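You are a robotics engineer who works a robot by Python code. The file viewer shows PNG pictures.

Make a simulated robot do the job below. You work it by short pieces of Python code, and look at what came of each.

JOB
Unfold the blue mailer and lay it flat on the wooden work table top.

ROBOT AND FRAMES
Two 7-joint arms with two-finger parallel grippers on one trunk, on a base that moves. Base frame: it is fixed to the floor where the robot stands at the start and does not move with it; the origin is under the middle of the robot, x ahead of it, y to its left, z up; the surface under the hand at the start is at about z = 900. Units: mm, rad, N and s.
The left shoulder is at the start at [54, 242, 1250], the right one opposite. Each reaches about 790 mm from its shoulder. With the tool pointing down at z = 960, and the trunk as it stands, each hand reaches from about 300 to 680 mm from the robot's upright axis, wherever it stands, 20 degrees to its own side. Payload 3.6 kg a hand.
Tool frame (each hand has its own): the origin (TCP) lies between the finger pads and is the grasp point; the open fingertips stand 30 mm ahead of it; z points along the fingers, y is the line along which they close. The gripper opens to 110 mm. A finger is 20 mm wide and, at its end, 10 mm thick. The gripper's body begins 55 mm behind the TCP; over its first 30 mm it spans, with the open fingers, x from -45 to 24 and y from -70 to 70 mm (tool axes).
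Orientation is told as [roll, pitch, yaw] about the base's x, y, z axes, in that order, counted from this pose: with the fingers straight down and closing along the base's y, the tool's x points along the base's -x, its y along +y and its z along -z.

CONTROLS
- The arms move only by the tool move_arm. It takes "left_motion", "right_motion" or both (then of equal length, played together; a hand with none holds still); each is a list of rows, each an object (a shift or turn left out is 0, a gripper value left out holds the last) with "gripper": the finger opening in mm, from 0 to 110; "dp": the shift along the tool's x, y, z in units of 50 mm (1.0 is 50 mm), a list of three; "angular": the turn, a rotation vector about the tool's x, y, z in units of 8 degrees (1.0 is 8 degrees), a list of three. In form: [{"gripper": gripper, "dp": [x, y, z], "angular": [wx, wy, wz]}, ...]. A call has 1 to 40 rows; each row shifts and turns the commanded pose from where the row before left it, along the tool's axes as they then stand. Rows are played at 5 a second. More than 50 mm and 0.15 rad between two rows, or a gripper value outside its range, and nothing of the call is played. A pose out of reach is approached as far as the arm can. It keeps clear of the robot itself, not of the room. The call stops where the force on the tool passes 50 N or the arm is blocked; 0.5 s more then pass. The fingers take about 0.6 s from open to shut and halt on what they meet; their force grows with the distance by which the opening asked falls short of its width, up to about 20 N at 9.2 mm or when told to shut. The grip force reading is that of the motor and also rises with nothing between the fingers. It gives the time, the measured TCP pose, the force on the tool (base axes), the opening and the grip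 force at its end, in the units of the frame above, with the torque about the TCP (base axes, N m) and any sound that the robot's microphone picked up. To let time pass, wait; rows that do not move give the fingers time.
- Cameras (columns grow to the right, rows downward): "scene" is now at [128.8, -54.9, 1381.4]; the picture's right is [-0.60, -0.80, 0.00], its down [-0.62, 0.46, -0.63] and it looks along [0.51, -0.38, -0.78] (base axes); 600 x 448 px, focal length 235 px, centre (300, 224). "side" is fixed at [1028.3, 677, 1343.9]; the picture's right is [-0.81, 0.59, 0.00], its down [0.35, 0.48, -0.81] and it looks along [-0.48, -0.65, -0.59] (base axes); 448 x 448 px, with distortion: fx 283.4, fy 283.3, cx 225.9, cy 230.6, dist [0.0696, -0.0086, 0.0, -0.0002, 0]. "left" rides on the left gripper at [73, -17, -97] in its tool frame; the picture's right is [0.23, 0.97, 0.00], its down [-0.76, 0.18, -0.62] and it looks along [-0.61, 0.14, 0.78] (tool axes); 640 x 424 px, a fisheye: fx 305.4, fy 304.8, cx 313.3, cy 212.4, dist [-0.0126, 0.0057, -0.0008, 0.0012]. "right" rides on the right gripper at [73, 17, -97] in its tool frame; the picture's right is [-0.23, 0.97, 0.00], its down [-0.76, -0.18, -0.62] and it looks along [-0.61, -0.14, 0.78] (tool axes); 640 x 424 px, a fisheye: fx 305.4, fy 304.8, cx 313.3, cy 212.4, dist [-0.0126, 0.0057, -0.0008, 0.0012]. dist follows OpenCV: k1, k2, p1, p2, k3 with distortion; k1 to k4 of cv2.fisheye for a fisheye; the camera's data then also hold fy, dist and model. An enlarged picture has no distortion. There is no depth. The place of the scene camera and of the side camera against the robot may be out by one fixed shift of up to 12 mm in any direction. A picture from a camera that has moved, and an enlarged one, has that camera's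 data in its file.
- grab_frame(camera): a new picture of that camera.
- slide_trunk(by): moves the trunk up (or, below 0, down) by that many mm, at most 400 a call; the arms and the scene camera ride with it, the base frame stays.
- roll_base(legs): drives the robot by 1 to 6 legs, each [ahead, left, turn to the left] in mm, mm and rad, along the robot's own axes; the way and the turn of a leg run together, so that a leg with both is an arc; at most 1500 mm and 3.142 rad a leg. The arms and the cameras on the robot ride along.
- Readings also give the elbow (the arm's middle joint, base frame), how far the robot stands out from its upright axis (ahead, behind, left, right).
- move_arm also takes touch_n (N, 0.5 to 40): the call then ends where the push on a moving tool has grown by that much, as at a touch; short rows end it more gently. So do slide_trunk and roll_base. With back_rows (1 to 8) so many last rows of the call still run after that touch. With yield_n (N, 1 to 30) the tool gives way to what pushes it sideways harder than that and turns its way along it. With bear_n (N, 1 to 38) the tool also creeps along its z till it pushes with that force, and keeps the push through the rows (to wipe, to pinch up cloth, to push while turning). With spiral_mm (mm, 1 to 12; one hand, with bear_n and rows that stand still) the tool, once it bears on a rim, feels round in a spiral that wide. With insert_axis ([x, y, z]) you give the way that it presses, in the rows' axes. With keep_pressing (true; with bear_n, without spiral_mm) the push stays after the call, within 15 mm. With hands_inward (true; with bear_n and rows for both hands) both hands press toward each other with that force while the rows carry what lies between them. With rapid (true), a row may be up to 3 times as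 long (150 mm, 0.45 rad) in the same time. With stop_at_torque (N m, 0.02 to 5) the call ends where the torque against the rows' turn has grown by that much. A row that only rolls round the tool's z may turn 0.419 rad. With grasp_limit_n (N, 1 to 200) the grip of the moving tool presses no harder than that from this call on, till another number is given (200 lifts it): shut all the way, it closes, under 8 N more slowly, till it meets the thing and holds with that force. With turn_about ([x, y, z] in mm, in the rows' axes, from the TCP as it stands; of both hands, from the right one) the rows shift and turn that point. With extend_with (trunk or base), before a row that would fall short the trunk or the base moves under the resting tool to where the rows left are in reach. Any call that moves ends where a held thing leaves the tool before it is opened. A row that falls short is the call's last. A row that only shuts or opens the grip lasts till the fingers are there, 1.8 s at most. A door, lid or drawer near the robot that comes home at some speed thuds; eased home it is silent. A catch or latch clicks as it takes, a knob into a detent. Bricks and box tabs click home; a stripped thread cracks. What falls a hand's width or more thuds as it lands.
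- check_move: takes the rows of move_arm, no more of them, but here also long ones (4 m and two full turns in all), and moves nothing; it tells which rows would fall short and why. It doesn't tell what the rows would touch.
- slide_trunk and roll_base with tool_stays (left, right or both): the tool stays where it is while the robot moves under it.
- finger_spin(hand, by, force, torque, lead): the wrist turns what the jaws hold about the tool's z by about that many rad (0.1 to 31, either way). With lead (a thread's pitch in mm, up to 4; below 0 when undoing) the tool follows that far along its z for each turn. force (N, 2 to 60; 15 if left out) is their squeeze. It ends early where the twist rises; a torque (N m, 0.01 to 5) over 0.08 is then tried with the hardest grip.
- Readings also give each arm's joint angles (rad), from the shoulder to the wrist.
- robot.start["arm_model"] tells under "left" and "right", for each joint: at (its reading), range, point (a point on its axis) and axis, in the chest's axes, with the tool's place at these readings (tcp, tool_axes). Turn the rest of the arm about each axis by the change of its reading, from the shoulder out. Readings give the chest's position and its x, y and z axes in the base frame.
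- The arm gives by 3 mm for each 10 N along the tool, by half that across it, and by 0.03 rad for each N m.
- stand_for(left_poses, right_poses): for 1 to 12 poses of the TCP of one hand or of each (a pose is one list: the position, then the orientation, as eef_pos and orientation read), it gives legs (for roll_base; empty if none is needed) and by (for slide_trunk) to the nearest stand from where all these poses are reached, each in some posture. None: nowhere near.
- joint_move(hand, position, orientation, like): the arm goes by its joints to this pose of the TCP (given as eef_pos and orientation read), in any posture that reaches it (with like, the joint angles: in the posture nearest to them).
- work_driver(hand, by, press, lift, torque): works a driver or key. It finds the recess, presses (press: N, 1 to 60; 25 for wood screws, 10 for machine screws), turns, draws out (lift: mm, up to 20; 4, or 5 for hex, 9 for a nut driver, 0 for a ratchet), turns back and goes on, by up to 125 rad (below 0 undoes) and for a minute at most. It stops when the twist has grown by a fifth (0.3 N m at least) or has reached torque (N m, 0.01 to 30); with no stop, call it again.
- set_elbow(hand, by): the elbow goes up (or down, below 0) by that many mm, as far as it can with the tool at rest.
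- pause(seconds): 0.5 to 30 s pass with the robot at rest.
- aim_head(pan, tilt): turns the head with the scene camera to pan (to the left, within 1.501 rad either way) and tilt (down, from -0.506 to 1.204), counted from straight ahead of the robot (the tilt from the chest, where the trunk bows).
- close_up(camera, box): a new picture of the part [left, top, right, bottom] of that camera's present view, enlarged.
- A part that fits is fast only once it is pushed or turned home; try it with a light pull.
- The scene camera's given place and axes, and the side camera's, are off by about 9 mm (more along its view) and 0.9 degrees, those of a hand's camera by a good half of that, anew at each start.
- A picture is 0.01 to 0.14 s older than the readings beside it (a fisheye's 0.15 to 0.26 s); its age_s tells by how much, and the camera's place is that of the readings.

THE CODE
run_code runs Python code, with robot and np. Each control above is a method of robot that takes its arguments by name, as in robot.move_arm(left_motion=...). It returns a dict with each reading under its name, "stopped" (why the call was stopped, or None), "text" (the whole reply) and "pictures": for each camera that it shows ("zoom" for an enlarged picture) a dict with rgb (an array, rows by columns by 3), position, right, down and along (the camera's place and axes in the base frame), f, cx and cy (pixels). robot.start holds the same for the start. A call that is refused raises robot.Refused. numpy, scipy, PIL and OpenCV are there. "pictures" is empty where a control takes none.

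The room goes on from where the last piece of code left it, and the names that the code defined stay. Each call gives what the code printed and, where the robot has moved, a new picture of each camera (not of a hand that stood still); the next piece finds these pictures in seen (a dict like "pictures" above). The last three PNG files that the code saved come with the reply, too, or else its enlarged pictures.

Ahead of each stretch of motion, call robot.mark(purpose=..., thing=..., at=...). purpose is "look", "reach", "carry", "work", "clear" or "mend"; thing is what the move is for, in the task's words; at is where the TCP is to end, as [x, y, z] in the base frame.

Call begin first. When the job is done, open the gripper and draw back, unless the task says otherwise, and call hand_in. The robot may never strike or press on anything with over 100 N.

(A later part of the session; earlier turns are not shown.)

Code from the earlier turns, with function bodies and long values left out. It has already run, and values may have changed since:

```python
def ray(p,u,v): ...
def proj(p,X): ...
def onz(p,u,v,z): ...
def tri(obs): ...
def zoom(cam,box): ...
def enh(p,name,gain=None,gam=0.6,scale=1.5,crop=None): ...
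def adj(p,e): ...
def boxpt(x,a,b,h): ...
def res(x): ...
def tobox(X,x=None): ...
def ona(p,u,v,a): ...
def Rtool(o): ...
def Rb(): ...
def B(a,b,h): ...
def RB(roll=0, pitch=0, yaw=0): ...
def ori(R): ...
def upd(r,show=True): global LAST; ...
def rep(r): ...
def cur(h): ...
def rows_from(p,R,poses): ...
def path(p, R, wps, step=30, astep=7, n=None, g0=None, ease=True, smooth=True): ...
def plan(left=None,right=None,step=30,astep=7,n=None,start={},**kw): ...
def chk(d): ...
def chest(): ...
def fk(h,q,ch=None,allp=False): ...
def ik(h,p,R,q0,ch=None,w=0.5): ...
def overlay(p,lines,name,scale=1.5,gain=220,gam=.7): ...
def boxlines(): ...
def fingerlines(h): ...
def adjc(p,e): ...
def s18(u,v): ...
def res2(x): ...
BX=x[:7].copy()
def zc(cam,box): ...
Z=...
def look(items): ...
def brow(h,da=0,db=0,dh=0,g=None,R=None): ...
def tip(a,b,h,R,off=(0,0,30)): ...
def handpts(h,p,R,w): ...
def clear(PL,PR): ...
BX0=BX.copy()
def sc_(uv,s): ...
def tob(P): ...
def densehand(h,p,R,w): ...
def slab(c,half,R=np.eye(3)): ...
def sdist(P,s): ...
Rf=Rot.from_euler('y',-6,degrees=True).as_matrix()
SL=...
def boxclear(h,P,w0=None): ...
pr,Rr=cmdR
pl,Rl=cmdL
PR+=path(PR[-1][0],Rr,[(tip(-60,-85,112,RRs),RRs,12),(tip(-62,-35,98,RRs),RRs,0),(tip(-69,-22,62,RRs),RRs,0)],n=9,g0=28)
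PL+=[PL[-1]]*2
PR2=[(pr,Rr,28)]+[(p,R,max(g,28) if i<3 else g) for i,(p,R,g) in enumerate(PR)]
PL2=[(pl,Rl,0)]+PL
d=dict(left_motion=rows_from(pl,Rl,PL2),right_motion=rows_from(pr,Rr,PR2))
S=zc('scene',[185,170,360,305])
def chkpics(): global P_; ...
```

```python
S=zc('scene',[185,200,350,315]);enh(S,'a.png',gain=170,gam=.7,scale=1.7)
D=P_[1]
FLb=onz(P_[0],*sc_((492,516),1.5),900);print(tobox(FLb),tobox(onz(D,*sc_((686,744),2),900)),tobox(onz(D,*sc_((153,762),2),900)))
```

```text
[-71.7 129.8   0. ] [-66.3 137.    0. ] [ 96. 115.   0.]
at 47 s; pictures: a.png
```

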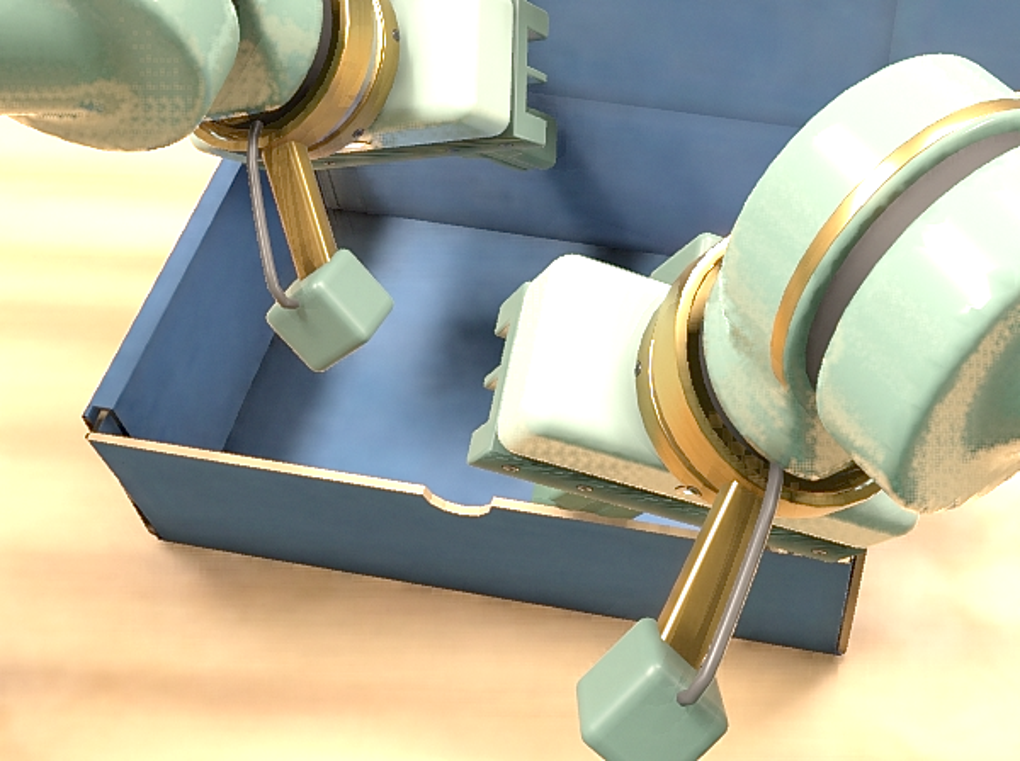

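```python
def setbox(FL,FR):
    u=(FL-FR)[:2];u/=np.linalg.norm(u);n_=np.array([u[1],-u[0]])
    BX[:2]=(FL+FR)[:2]/2+n_*BX[3]/2;BX[2]=np.arctan2(n_[1],n_[0])
    print('width',np.linalg.norm(FL-FR).round(1),'centre in start-box frame',tobox([*BX[:2],900],BX0),'yaw',np.degrees(BX[2]-BX0[2]).round(1))
setbox(onz(S,*sc_((158,538),1.7),900),onz(S,*sc_((845,654),1.7),900))
rep(LAST)
for h in('left','right'): p,R=cur(h);print(h,'tip',tobox(p+30*R[:,2]),'max a',tob(densehand(h,p,R,0))[:,0].max())
overlay(S,boxlines(),'a.png',scale=1.7,gain=170)
for lr,ly,lp in[(-27,-12,-30),(-33,-12,-30),(-38,-12,-30),(-33,-20,-30),(-33,-12,-24)]:
    for rr,rp in[(27,-14),(33,-14),(33,-22),(38,-18)]:
        RLs=RB(roll=lr,pitch=lp,yaw=ly);RRs=RB(roll=rr,pitch=rp)
        c=clear([(tip(76,-40,66,RLs),RLs,0)],[(tip(-73,-34,62,RRs),RRs,0)])[0]
        A=tob(densehand('left',tip(76,-40,66,RLs),RLs,0));Bq=tob(densehand('right',tip(-73,-34,62,RRs),RRs,0))
        print(lr,ly,lp,rr,rp,c[0].round(),'lid',A[A[:,2]>95][:,0].max().round(),'R body vs rw',sdist(Bq,SL['rw']).min().round(),'L vs lw',sdist(A,SL['lw']).min().round())
```

```text
width 252.2 centre in start-box frame [-12.   77.3   0. ] yaw -8.7
stopped: None clock 47.1
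left tcp [64.4 26.2 89.4] rpy [-23.6 -31.5  -4.3] F [-9.8 -2.1  0.2] T [-0.03, 0.18, -0.11] w 0.0 gf 15.6 elbow [-200.6  318.4  306.2]
right tcp [-76.6 -42.   89. ] rpy [ 28.6 -10.7   7.4] F [10.7  1.6  2.8] T [-0.0, -0.04, -0.02] w 0.2 gf 15.5 elbow [ -57.3 -416.2  264.6]
  > left joints allow a turn about the tool's z of: [5.411, -1.571]
  > right joints allow a turn about the tool's z of: [0.873, -6.283]
  > stops so far: 1, the hardest at 64 N
left tip [80.1 16.  66. ] max a 89.21990070900947
right tip [-71.  -27.9  63.1] max a -40.413958928282526
-27 -12 -30 27 -14 9.0 lid 75.0 R body vs rw 28.0 L vs lw 67.0
-27 -12 -30 33 -14 18.0 lid 75.0 R body vs rw 20.0 L vs lw 67.0
-27 -12 -30 33 -22 22.0 lid 75.0 R body vs rw 22.0 L vs lw 67.0
-27 -12 -30 38 -18 28.0 lid 75.0 R body vs rw 16.0 L vs lw 67.0
-33 -12 -30 27 -14 18.0 lid 75.0 R body vs rw 28.0 L vs lw 58.0
-33 -12 -30 33 -14 28.0 lid 75.0 R body vs rw 20.0 L vs lw 58.0
-33 -12 -30 33 -22 28.0 lid 75.0 R body vs rw 22.0 L vs lw 58.0
-33 -12 -30 38 -18 31.0 lid 75.0 R body vs rw 16.0 L vs lw 58.0
-38 -12 -30 27 -14 27.0 lid 75.0 R body vs rw 28.0 L vs lw 48.0
-38 -12 -30 33 -14 31.0 lid 75.0 R body vs rw 20.0 L vs lw 48.0
-38 -12 -30 33 -22 30.0 lid 75.0 R body vs rw 22.0 L vs lw 48.0
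-38 -12 -30 38 -18 33.0 lid 75.0 R body vs rw 16.0 L vs lw 48.0
-33 -20 -30 27 -14 28.0 lid 76.0 R body vs rw 28.0 L vs lw 57.0
-33 -20 -30 33 -14 33.0 lid 76.0 R body vs rw 20.0 L vs lw 57.0
-33 -20 -30 33 -22 32.0 lid 76.0 R body vs rw 22.0 L vs lw 57.0
-33 -20 -30 38 -18 36.0 lid 76.0 R body vs rw 16.0 L vs lw 57.0
-33 -12 -24 27 -14 22.0 lid 85.0 R body vs rw 28.0 L vs lw 58.0
-33 -12 -24 33 -14 32.0 lid 85.0 R body vs rw 20.0 L vs lw 58.0
-33 -12 -24 33 -22 35.0 lid 85.0 R body vs rw 22.0 L vs lw 58.0
-33 -12 -24 38 -18 41.0 lid 85.0 R body vs rw 16.0 L vs lw 58.0
at 47 s; pictures: a.png
```

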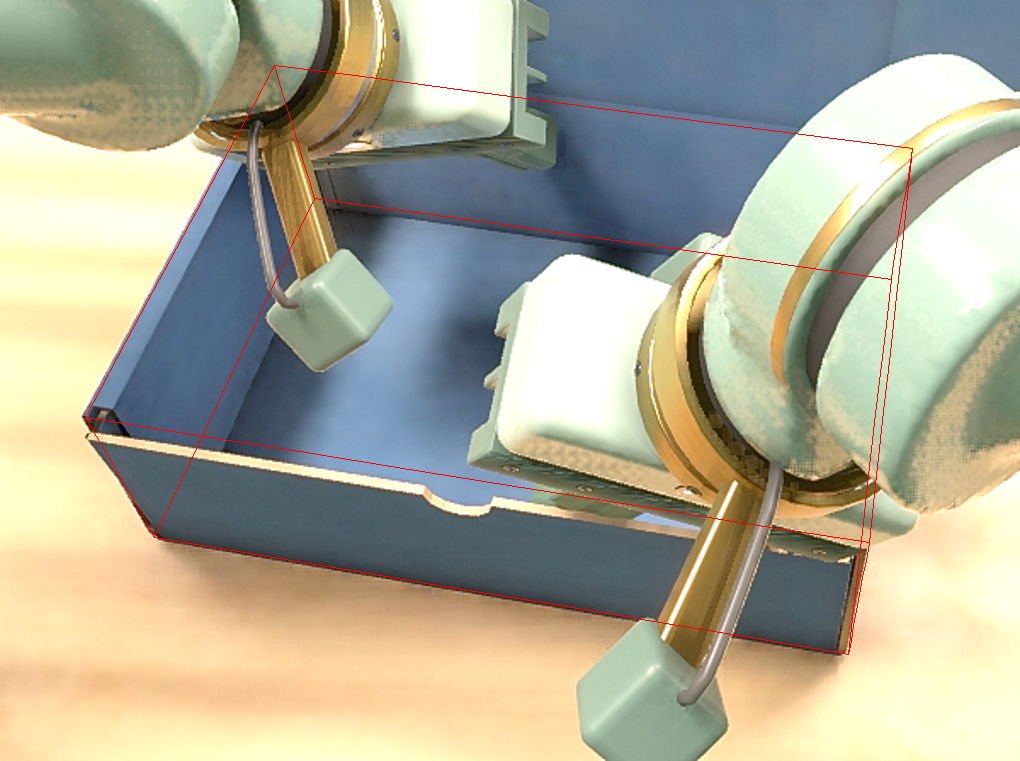

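```python
RLs=RB(roll=-35,pitch=-29,yaw=-18);RRs=RB(roll=33,pitch=-16)
offL=np.array([-10,10,30.])
pL=B(86,-45,71)-RLs@offL
pR=tip(-70,-29,62,RRs)
print('left tip corners',[tobox(pL+RLs@np.array(v)) for v in[(-10,10,30),(-10,-10,30)]])
SL['back']=slab(np.array([81.7,0,0])+Rf.T@[0,0,40.5],(1.4,124,40.5),Rf.T);SL['lid']=slab(np.array([81.7,0,0])+Rf.T@[0,0,203],(1.4,190,122),Rf.T)
pl,Rl=cur('left');pr,Rr=cur('right')
pl=pl+Rb()@[2,0,0];pr=pr+Rb()@[-2,0,0]   # commanded, under load
PL=[(pl+Rb()@[-6,0,0],Rl,None)];PR=[(pr+Rb()@[5,0,0],Rr,None)]
PL+=path(PL[0][0],Rl,[(pL+Rb()@[-4,0,0],RLs,None)],n=5);PR+=path(PR[0][0],Rr,[(pR+Rb()@[1,0,0],RRs,None)],n=5)
PL+=[(pL,RLs,None)];PR+=[(pR,RRs,None)]
boxclear('left',PL);boxclear('right',PR);c=clear(PL,PR);print(c[:,0])
d=dict(left_motion=rows_from(pl,Rl,PL),right_motion=rows_from(pr,Rr,PR));t=robot.check_move(**d)['text'];print(t)
if 'every row' in t and c[:,0].min()>18:
    robot.mark(purpose='work',thing="blue mailer's front and back walls (spread them to pry the tabs out)",at=[float(v) for v in pR])
    r=upd(robot.move_arm(**d))
    for h in('left','right'): p,R=cur(h);print(h,'tip',tobox(p+30*R[:,2]),'max a',tob(densehand(h,p,R,0))[:,0].max())
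    boxclear('left',[(*cur('left'),0)]);boxclear('right',[(*cur('right'),0)])
    r=upd(robot.move_arm(left_motion=[brow('left',da=1.5)]*5+[Z]*3,right_motion=[brow('right',da=-1.3)]*5+[Z]*3))
    chkpics()
```

```text
left tip corners [array([ 86., -45.,  71.]), array([ 80.6, -62.3,  79.5])]
left back 2 | back 2 | back 3 | back 4 | back 5 | back 6 | back 2
right front 6 | front 6 | front 5 | front 3 | front 1 | front 0 | front -0
[38.5 36.7 32.5 26.9 22.9 21.3 21.5]
every row is in reach
stopped: None clock 48.9
left tcp [ 60.1 -37.5  91.2] rpy [-34.8 -29.6 -17.9] F [-4.3  1.5  0.5] T [0.03, 0.09, -0.06] w 0.0 gf 15.7 elbow [-185.9  289.7  295.4]
right tcp [-78.9 -44.4  86.3] rpy [ 32.7 -15.5  -0.1] F [ 3.9 -0.1  0. ] T [0.02, 0.0, 0.0] w 0.2 gf 15.4 elbow [ -65.2 -425.   240.4]
  > left joints allow a turn about the tool's z of: [5.934, -1.745]
  > right joints allow a turn about the tool's z of: [1.222, -6.283]
  > stops so far: 1, the hardest at 64 N
left tip [ 74.9 -52.4  69.8] max a 85.89326278849968
right tip [-70.9 -28.8  62. ] max a -50.162611867968515
left back 2
right front -1
stopped: None clock 50.6
left tcp [ 62.2 -37.1  91.4] rpy [-35.1 -28.9 -18.2] F [-16.9  -0.2   3.9] T [-0.03, 0.24, -0.2] w 0.0 gf 15.5 elbow [-180.7  293.6  298.6]
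right tcp [-80.8 -43.9  84.6] rpy [ 32.9 -15.9   0.1] F [16.7  0.7 -2. ] T [0.03, -0.04, 0.14] w 0.2 gf 15.5 elbow [ -64.5 -424.2  241.6]
  > left joints allow a turn about the tool's z of: [5.934, -1.745]
  > right joints allow a turn about the tool's z of: [1.222, -6.283]
  > stops so far: 1, the hardest at 64 N
at 51 s; pictures: scene, right, left, side, a.png, b.png, c.png
```

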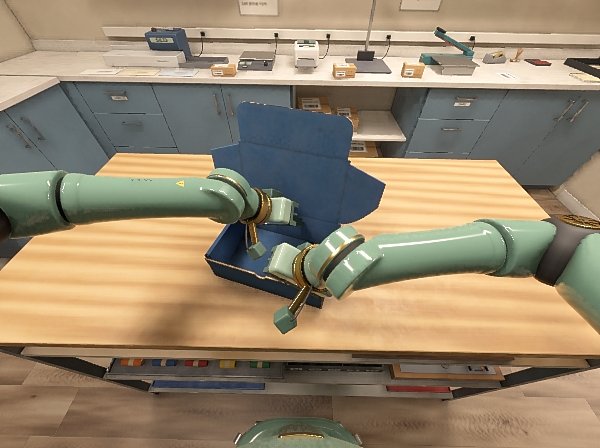

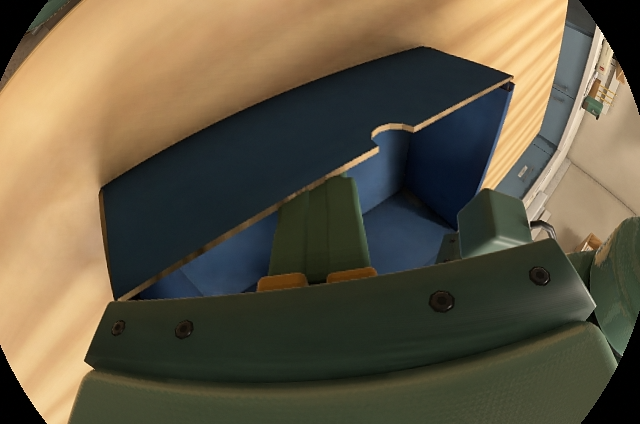

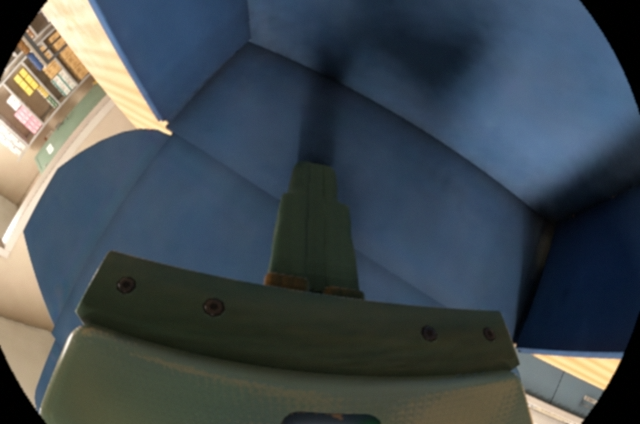

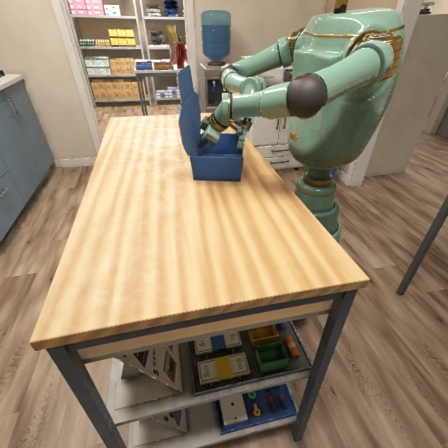

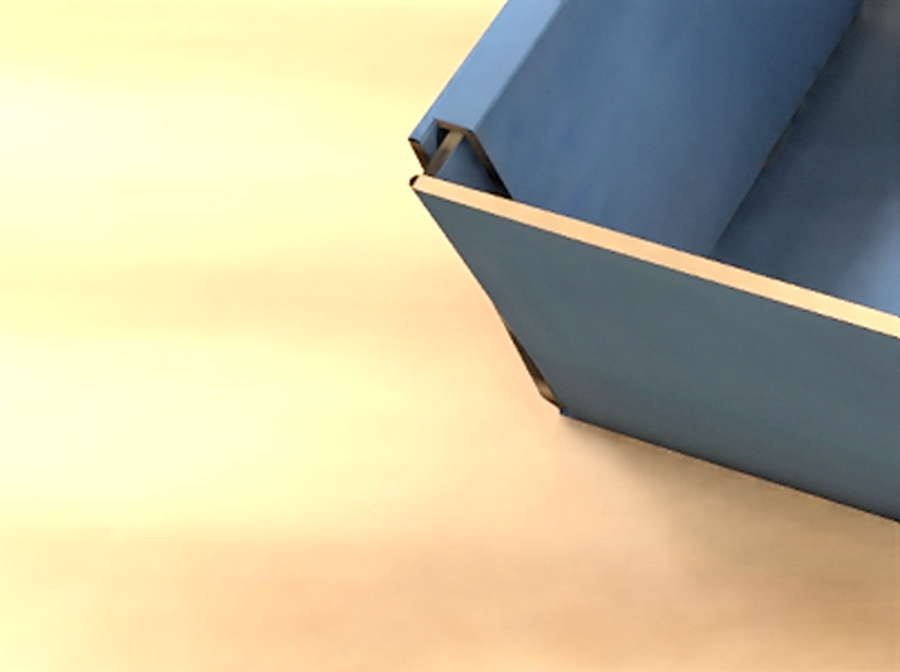

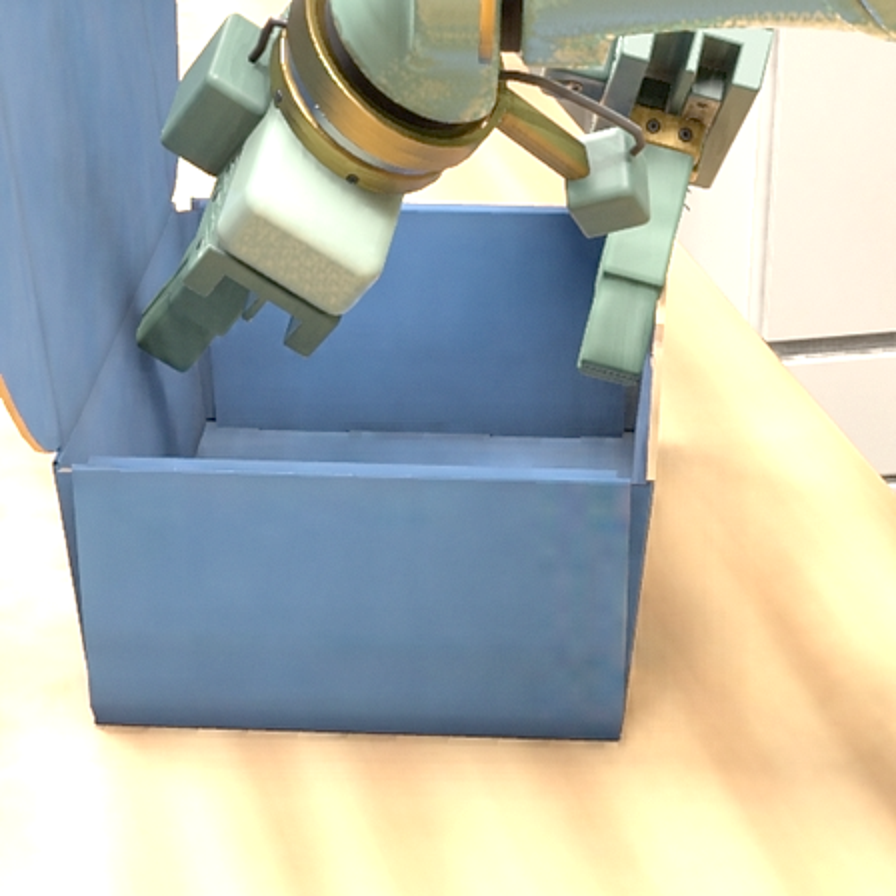

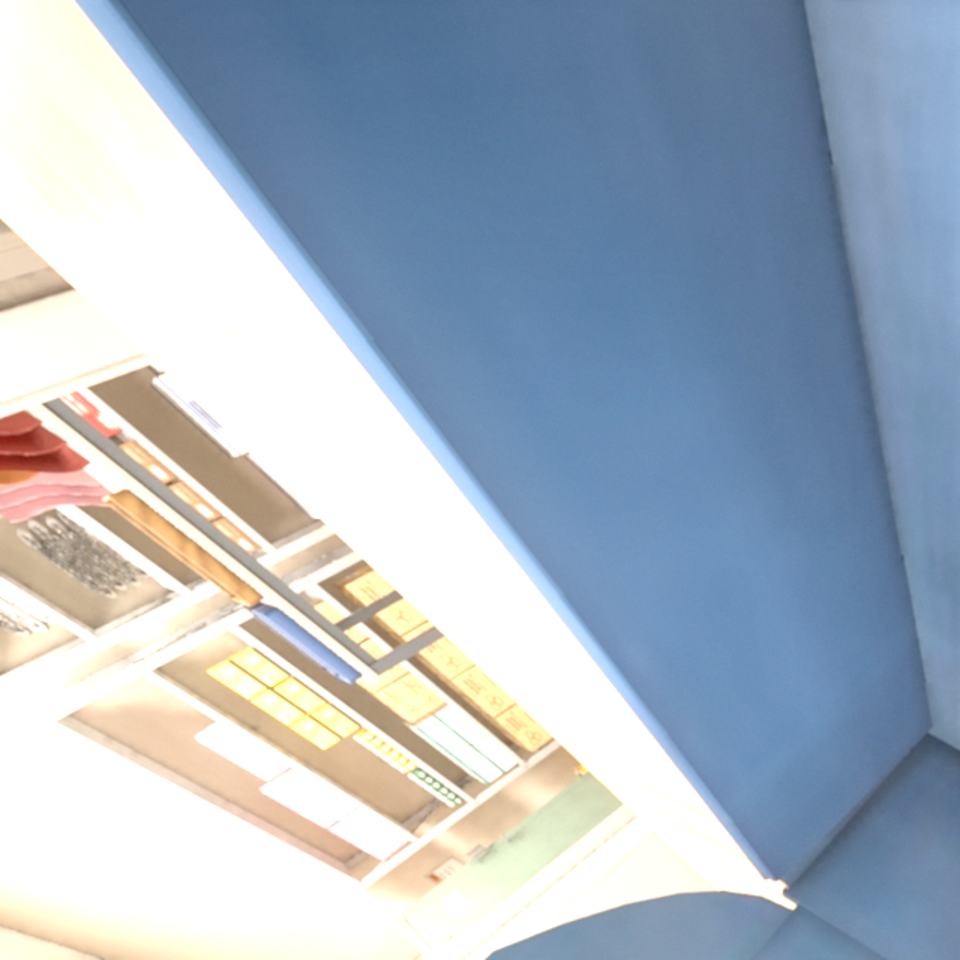

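```python
r=upd(robot.move_arm(left_motion=[brow('left',da=1.3)]*4+[Z]*3,right_motion=[brow('right',da=-1.1)]*4+[Z]*3))
chkpics()
```

```text
stopped: None clock 52.1
left tcp [ 63.6 -37.5  91.1] rpy [-35.1 -28.1 -18.1] F [-30.7   1.3   4.4] T [-0.09, 0.4, -0.32] w 0.0 gf 16.0 elbow [-182.7  289.5  299.5]
right tcp [-78.7 -43.9  86.4] rpy [ 32.9 -16.5   0.2] F [30.5  0.7 -3.1] T [0.03, -0.11, 0.18] w 0.2 gf 15.2 elbow [ -67.4 -422.8  241. ]
  > left joints allow a turn about the tool's z of: [5.934, -1.92]
  > right joints allow a turn about the tool's z of: [1.047, -6.283]
  > stops so far: 1, the hardest at 64 N
at 52 s; pictures: scene, side, a.png, b.png, c.png
```

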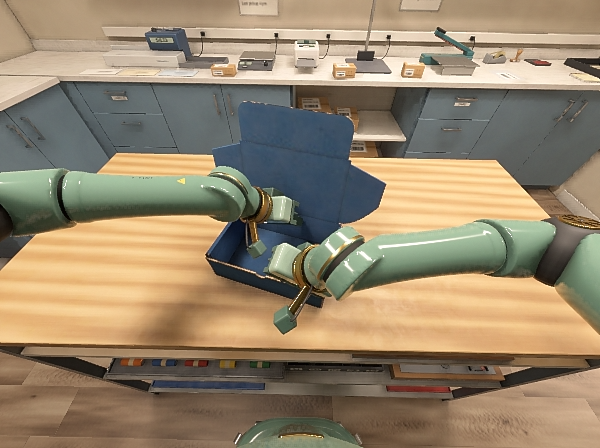

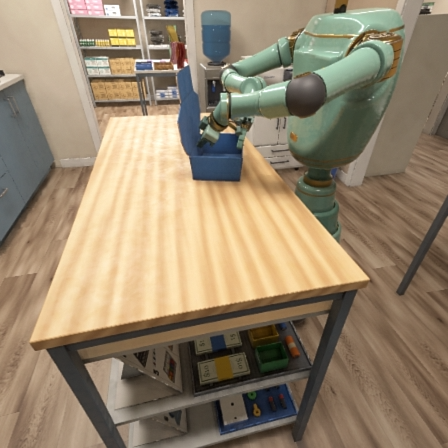

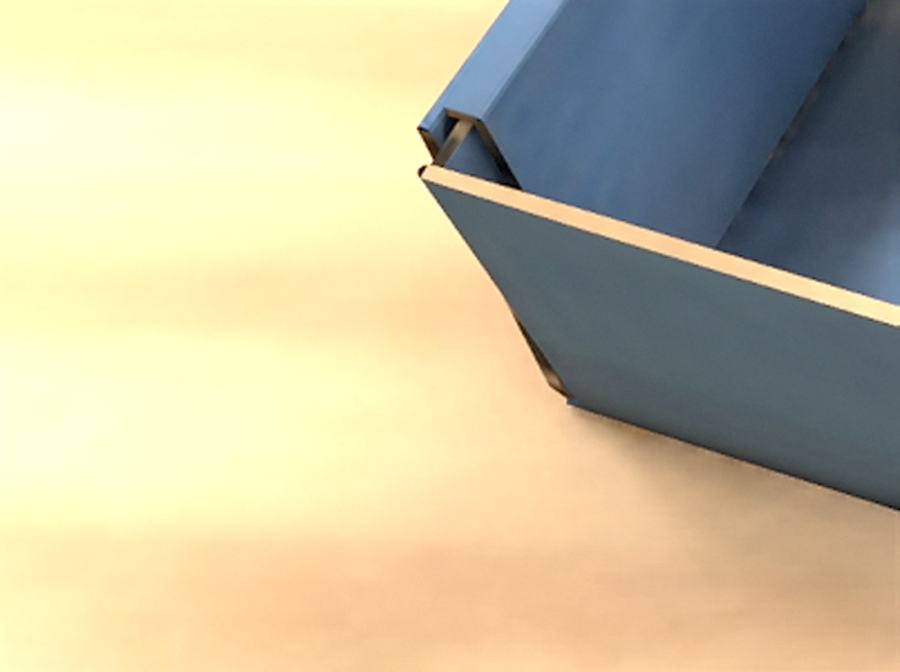

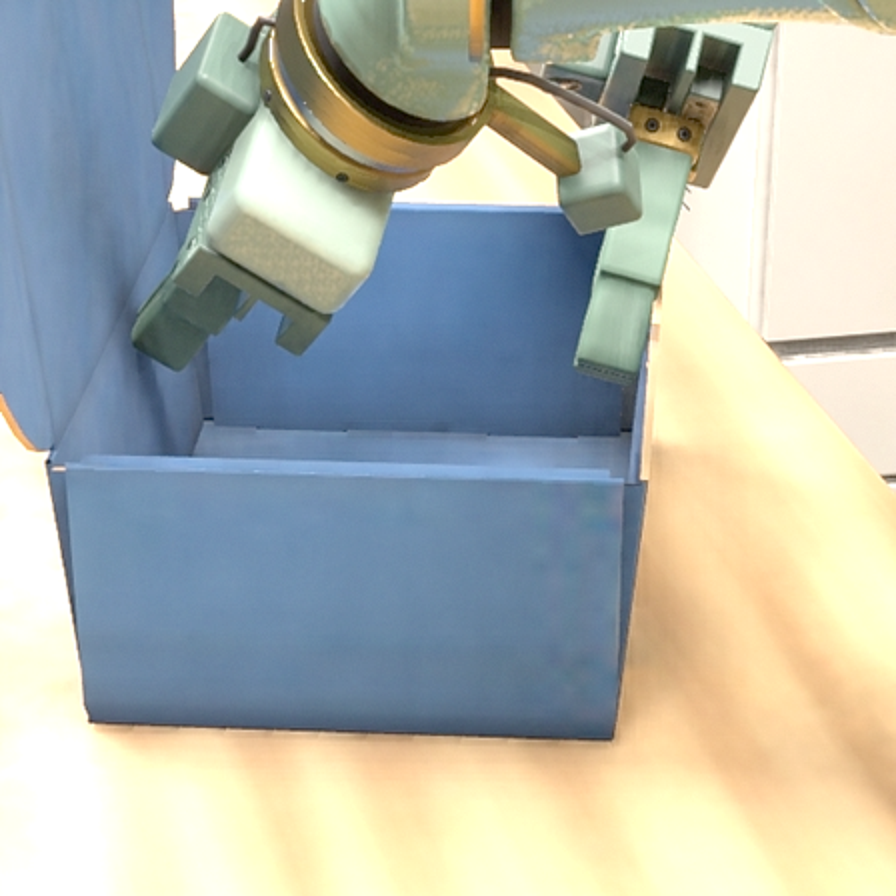

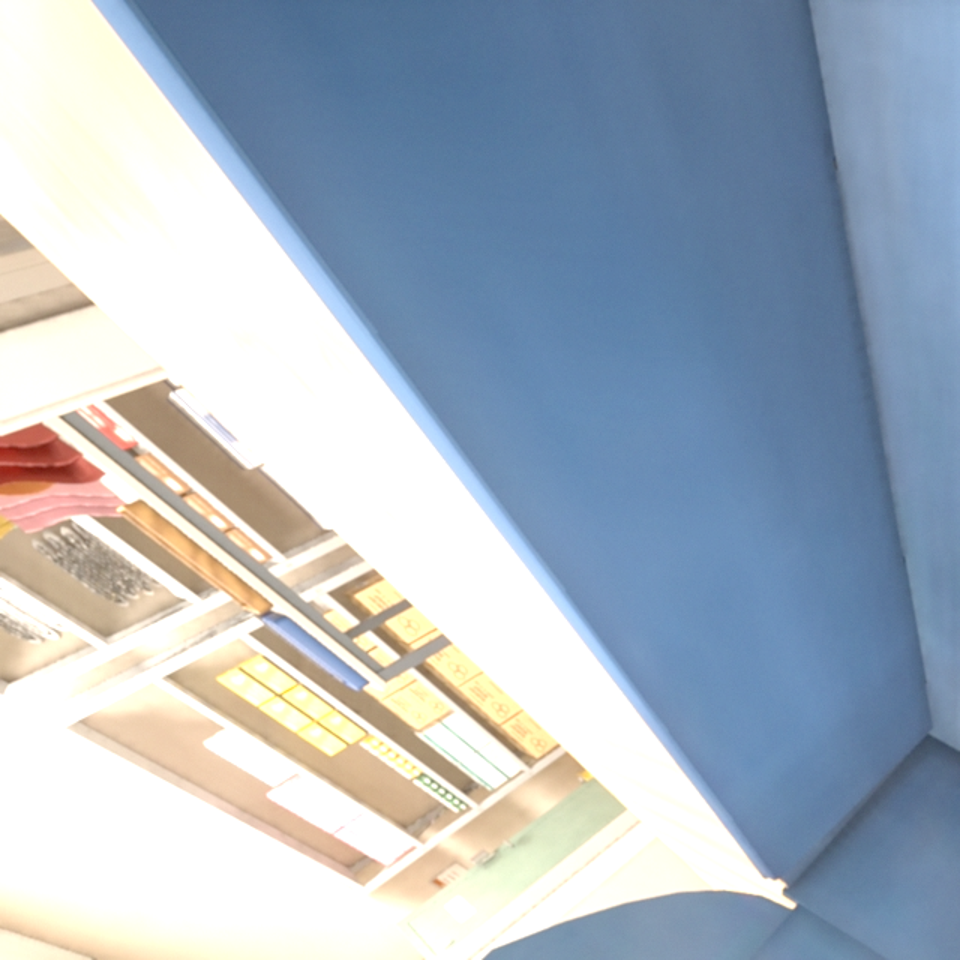

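```python
r=upd(robot.move_arm(left_motion=[brow('left',da=0.9)]*4+[Z]*5,right_motion=[brow('right',da=-0.9)]*4+[Z]*5))
chkpics()
```

```text
stopped: None clock 54.0
left tcp [ 65.5 -38.   91.1] rpy [-35.2 -27.4 -18.3] F [-38.   -0.5   4.6] T [-0.02, 0.62, -0.44] w 0.0 gf 15.9 elbow [-178.3  290.8  304.1]
right tcp [-78.6 -44.3  86.7] rpy [ 32.9 -17.2   0.2] F [38.   0.5 -1.7] T [-0.02, -0.13, 0.2] w 0.2 gf 15.2 elbow [ -66.5 -425.2  235.8]
  > left joints allow a turn about the tool's z of: [6.109, -1.92]
  > right joints allow a turn about the tool's z of: [1.047, -6.283]
  > stops so far: 1, the hardest at 64 N
at 54 s; pictures: scene, side, a.png, b.png, c.png
```

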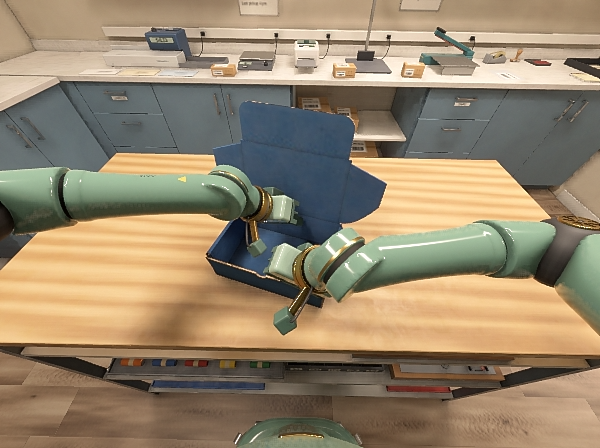

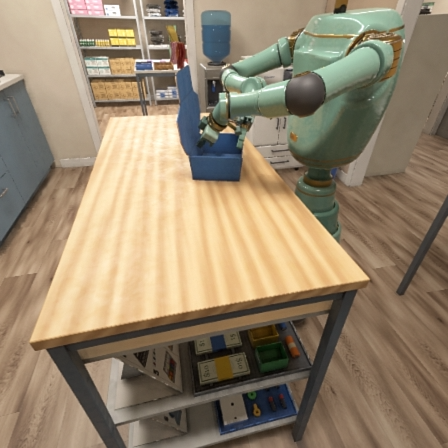

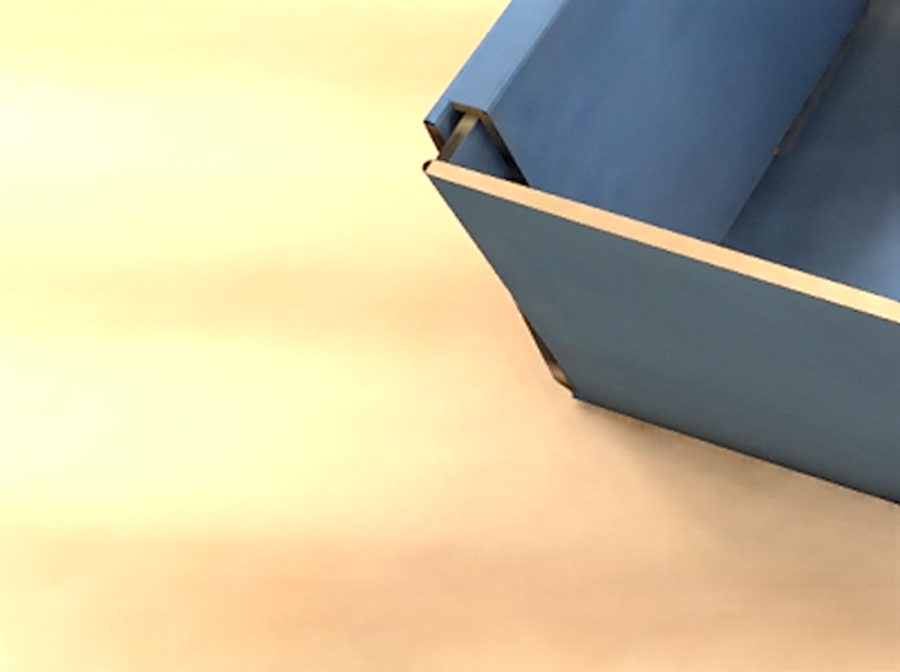

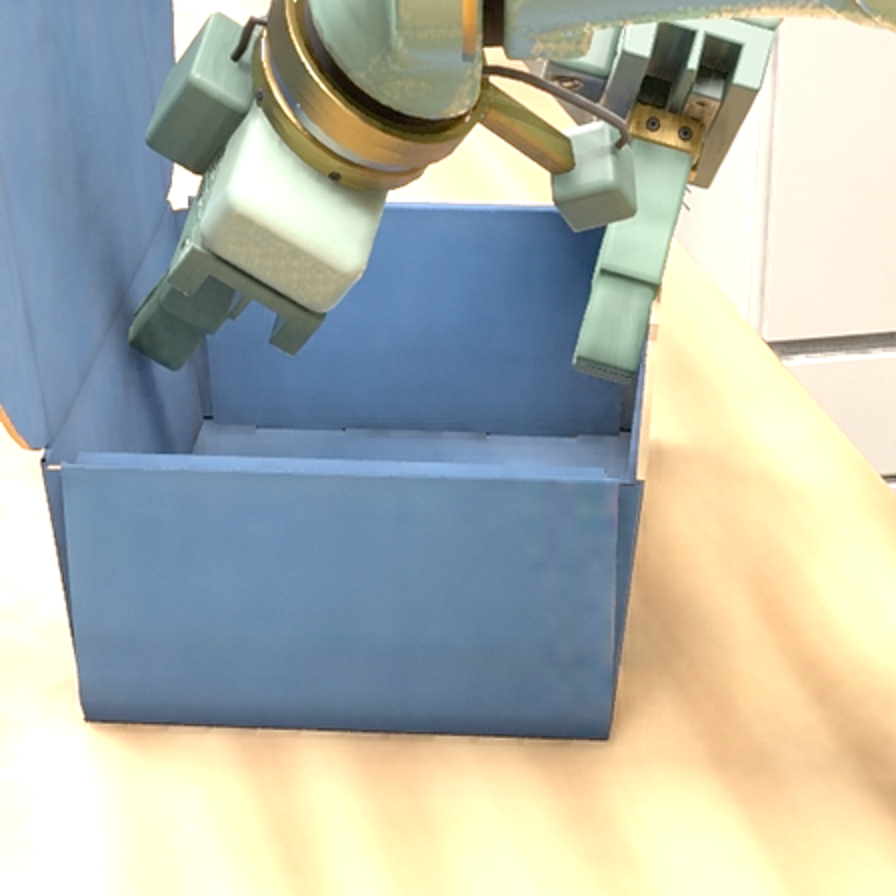

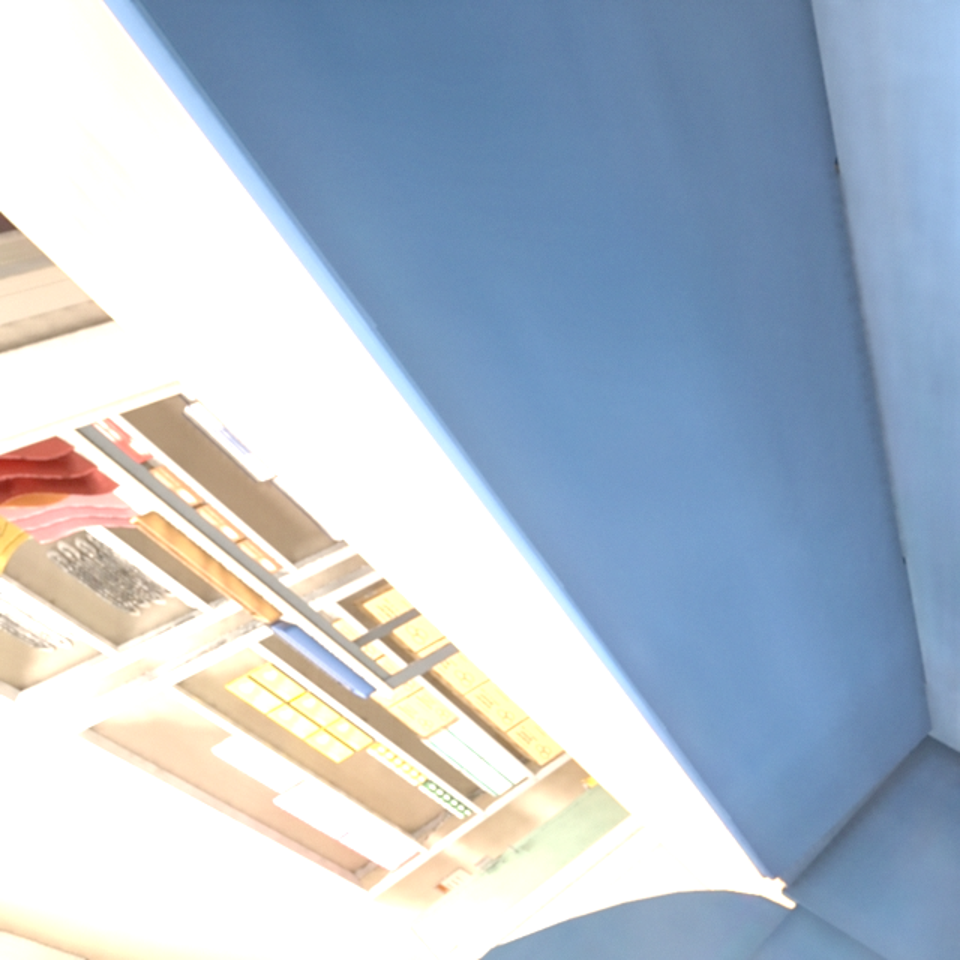

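```python
p0=zc('scene',[213,245,237,272]);enh(p0,'a.png',gain=150,gam=.7,scale=1.5)
p1=zc('side',[200,140,245,165]);enh(p1,'b.png',gain=170,gam=.7,scale=2)
p2=zc('right',[440,60,530,230]);enh(p2,'c.png',gain=130,gam=.7,scale=1.5)
```

```text
at 54 s; pictures: a.png, b.png, c.png
```

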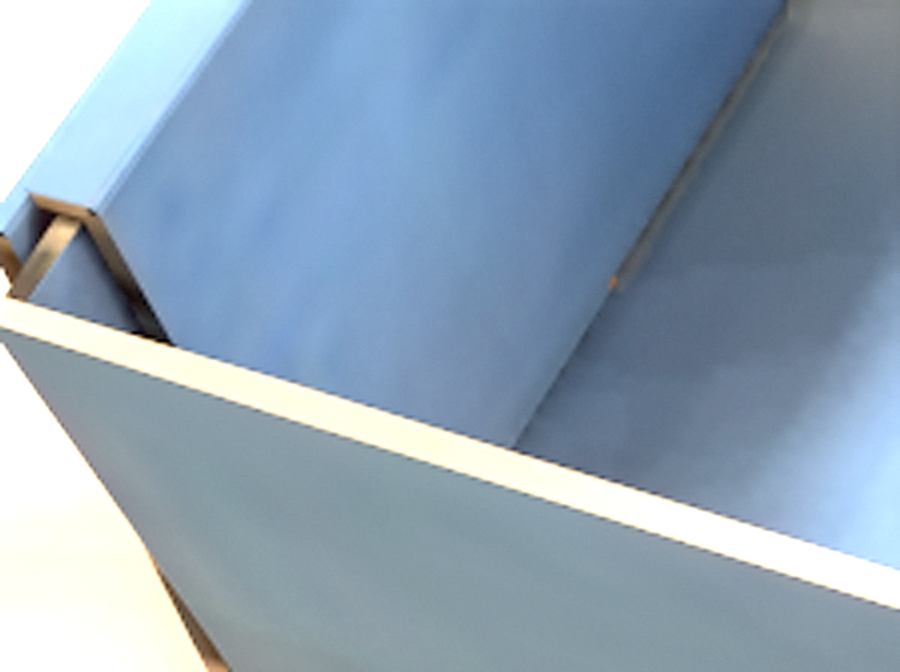

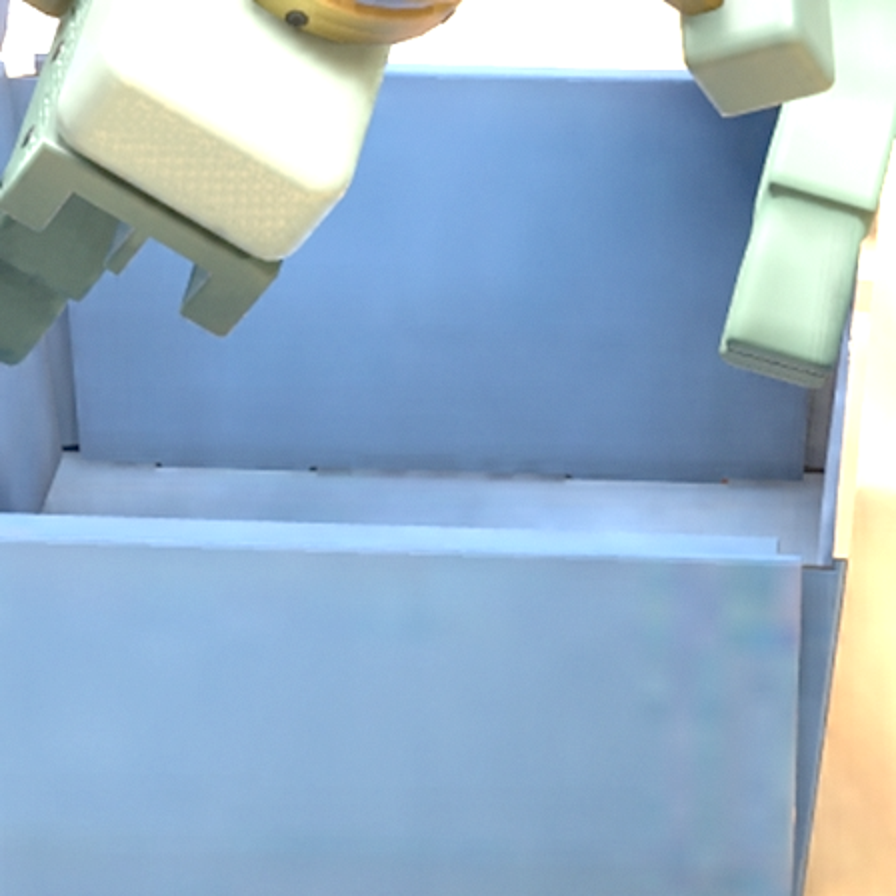

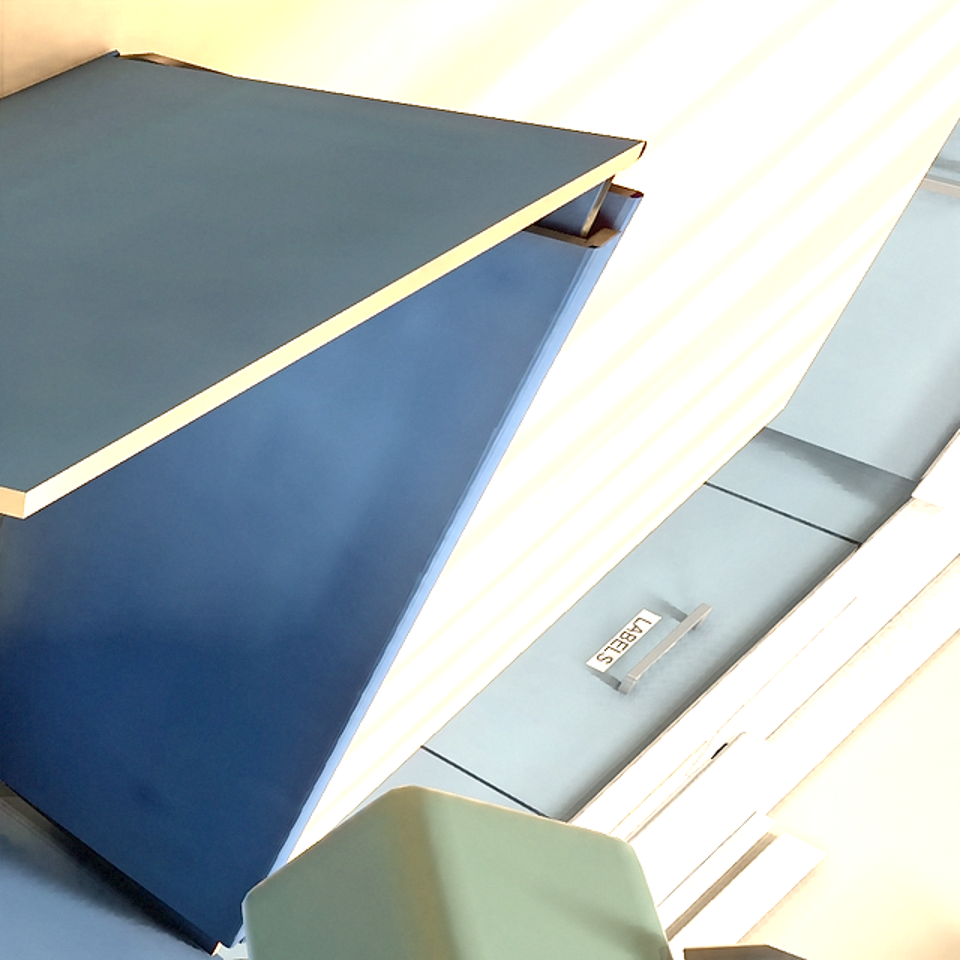

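```python
for k in range(3):
    r=upd(robot.move_arm(left_motion=[brow('left',da=0.7)]*2+[Z]*4,right_motion=[brow('right',da=-0.7)]*2+[Z]*4))
    F=np.linalg.norm(r['left_wrist_force'])
    if r['stopped'] or F>44 or F<30: break
p0=zc('scene',[200,225,255,285]);enh(p0,'a.png',gain=150,gam=.7,scale=1.5)
p1=zc('side',[200,140,245,165]);enh(p1,'b.png',gain=170,gam=.7,scale=2)
p2=zc('left',[130,0,280,150]);enh(p2,'c.png',gain=150,gam=.7,scale=1.5)
```

```text
stopped: None clock 55.3
left tcp [ 65.6 -37.9  91.1] rpy [-35.2 -27.4 -18.2] F [-40.    0.5   4.3] T [-0.07, 0.61, -0.51] w 0.0 gf 15.4 elbow [-180.7  288.7  303.4]
right tcp [-79.  -44.3  86.7] rpy [ 32.9 -17.4   0.1] F [42.4  0.2  1.3] T [0.0, -0.12, 0.19] w 0.2 gf 15.4 elbow [ -66.5 -425.2  235.8]
  > left joints allow a turn about the tool's z of: [6.109, -1.92]
  > right joints allow a turn about the tool's z of: [1.047, -6.283]
  > stops so far: 1, the hardest at 64 N
stopped: None clock 56.6
left tcp [ 65.6 -37.9  91.1] rpy [-35.  -27.2 -18.1] F [-44.2   1.8   5.7] T [-0.03, 0.68, -0.55] w 0.0 gf 16.0 elbow [-178.7  291.6  302.8]
right tcp [-78.4 -45.1  85.5] rpy [ 32.9 -17.6   0.1] F [47.  -2.6  0.5] T [-0.03, -0.09, 0.18] w 0.2 gf 15.7 elbow [ -69.3 -424.4  236.8]
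  > left joints allow a turn about the tool's z of: [6.109, -1.92]
  > right joints allow a turn about the tool's z of: [1.047, -6.283]
  > stops so far: 1, the hardest at 64 N
at 57 s; pictures: scene, side, a.png, b.png, c.png
```

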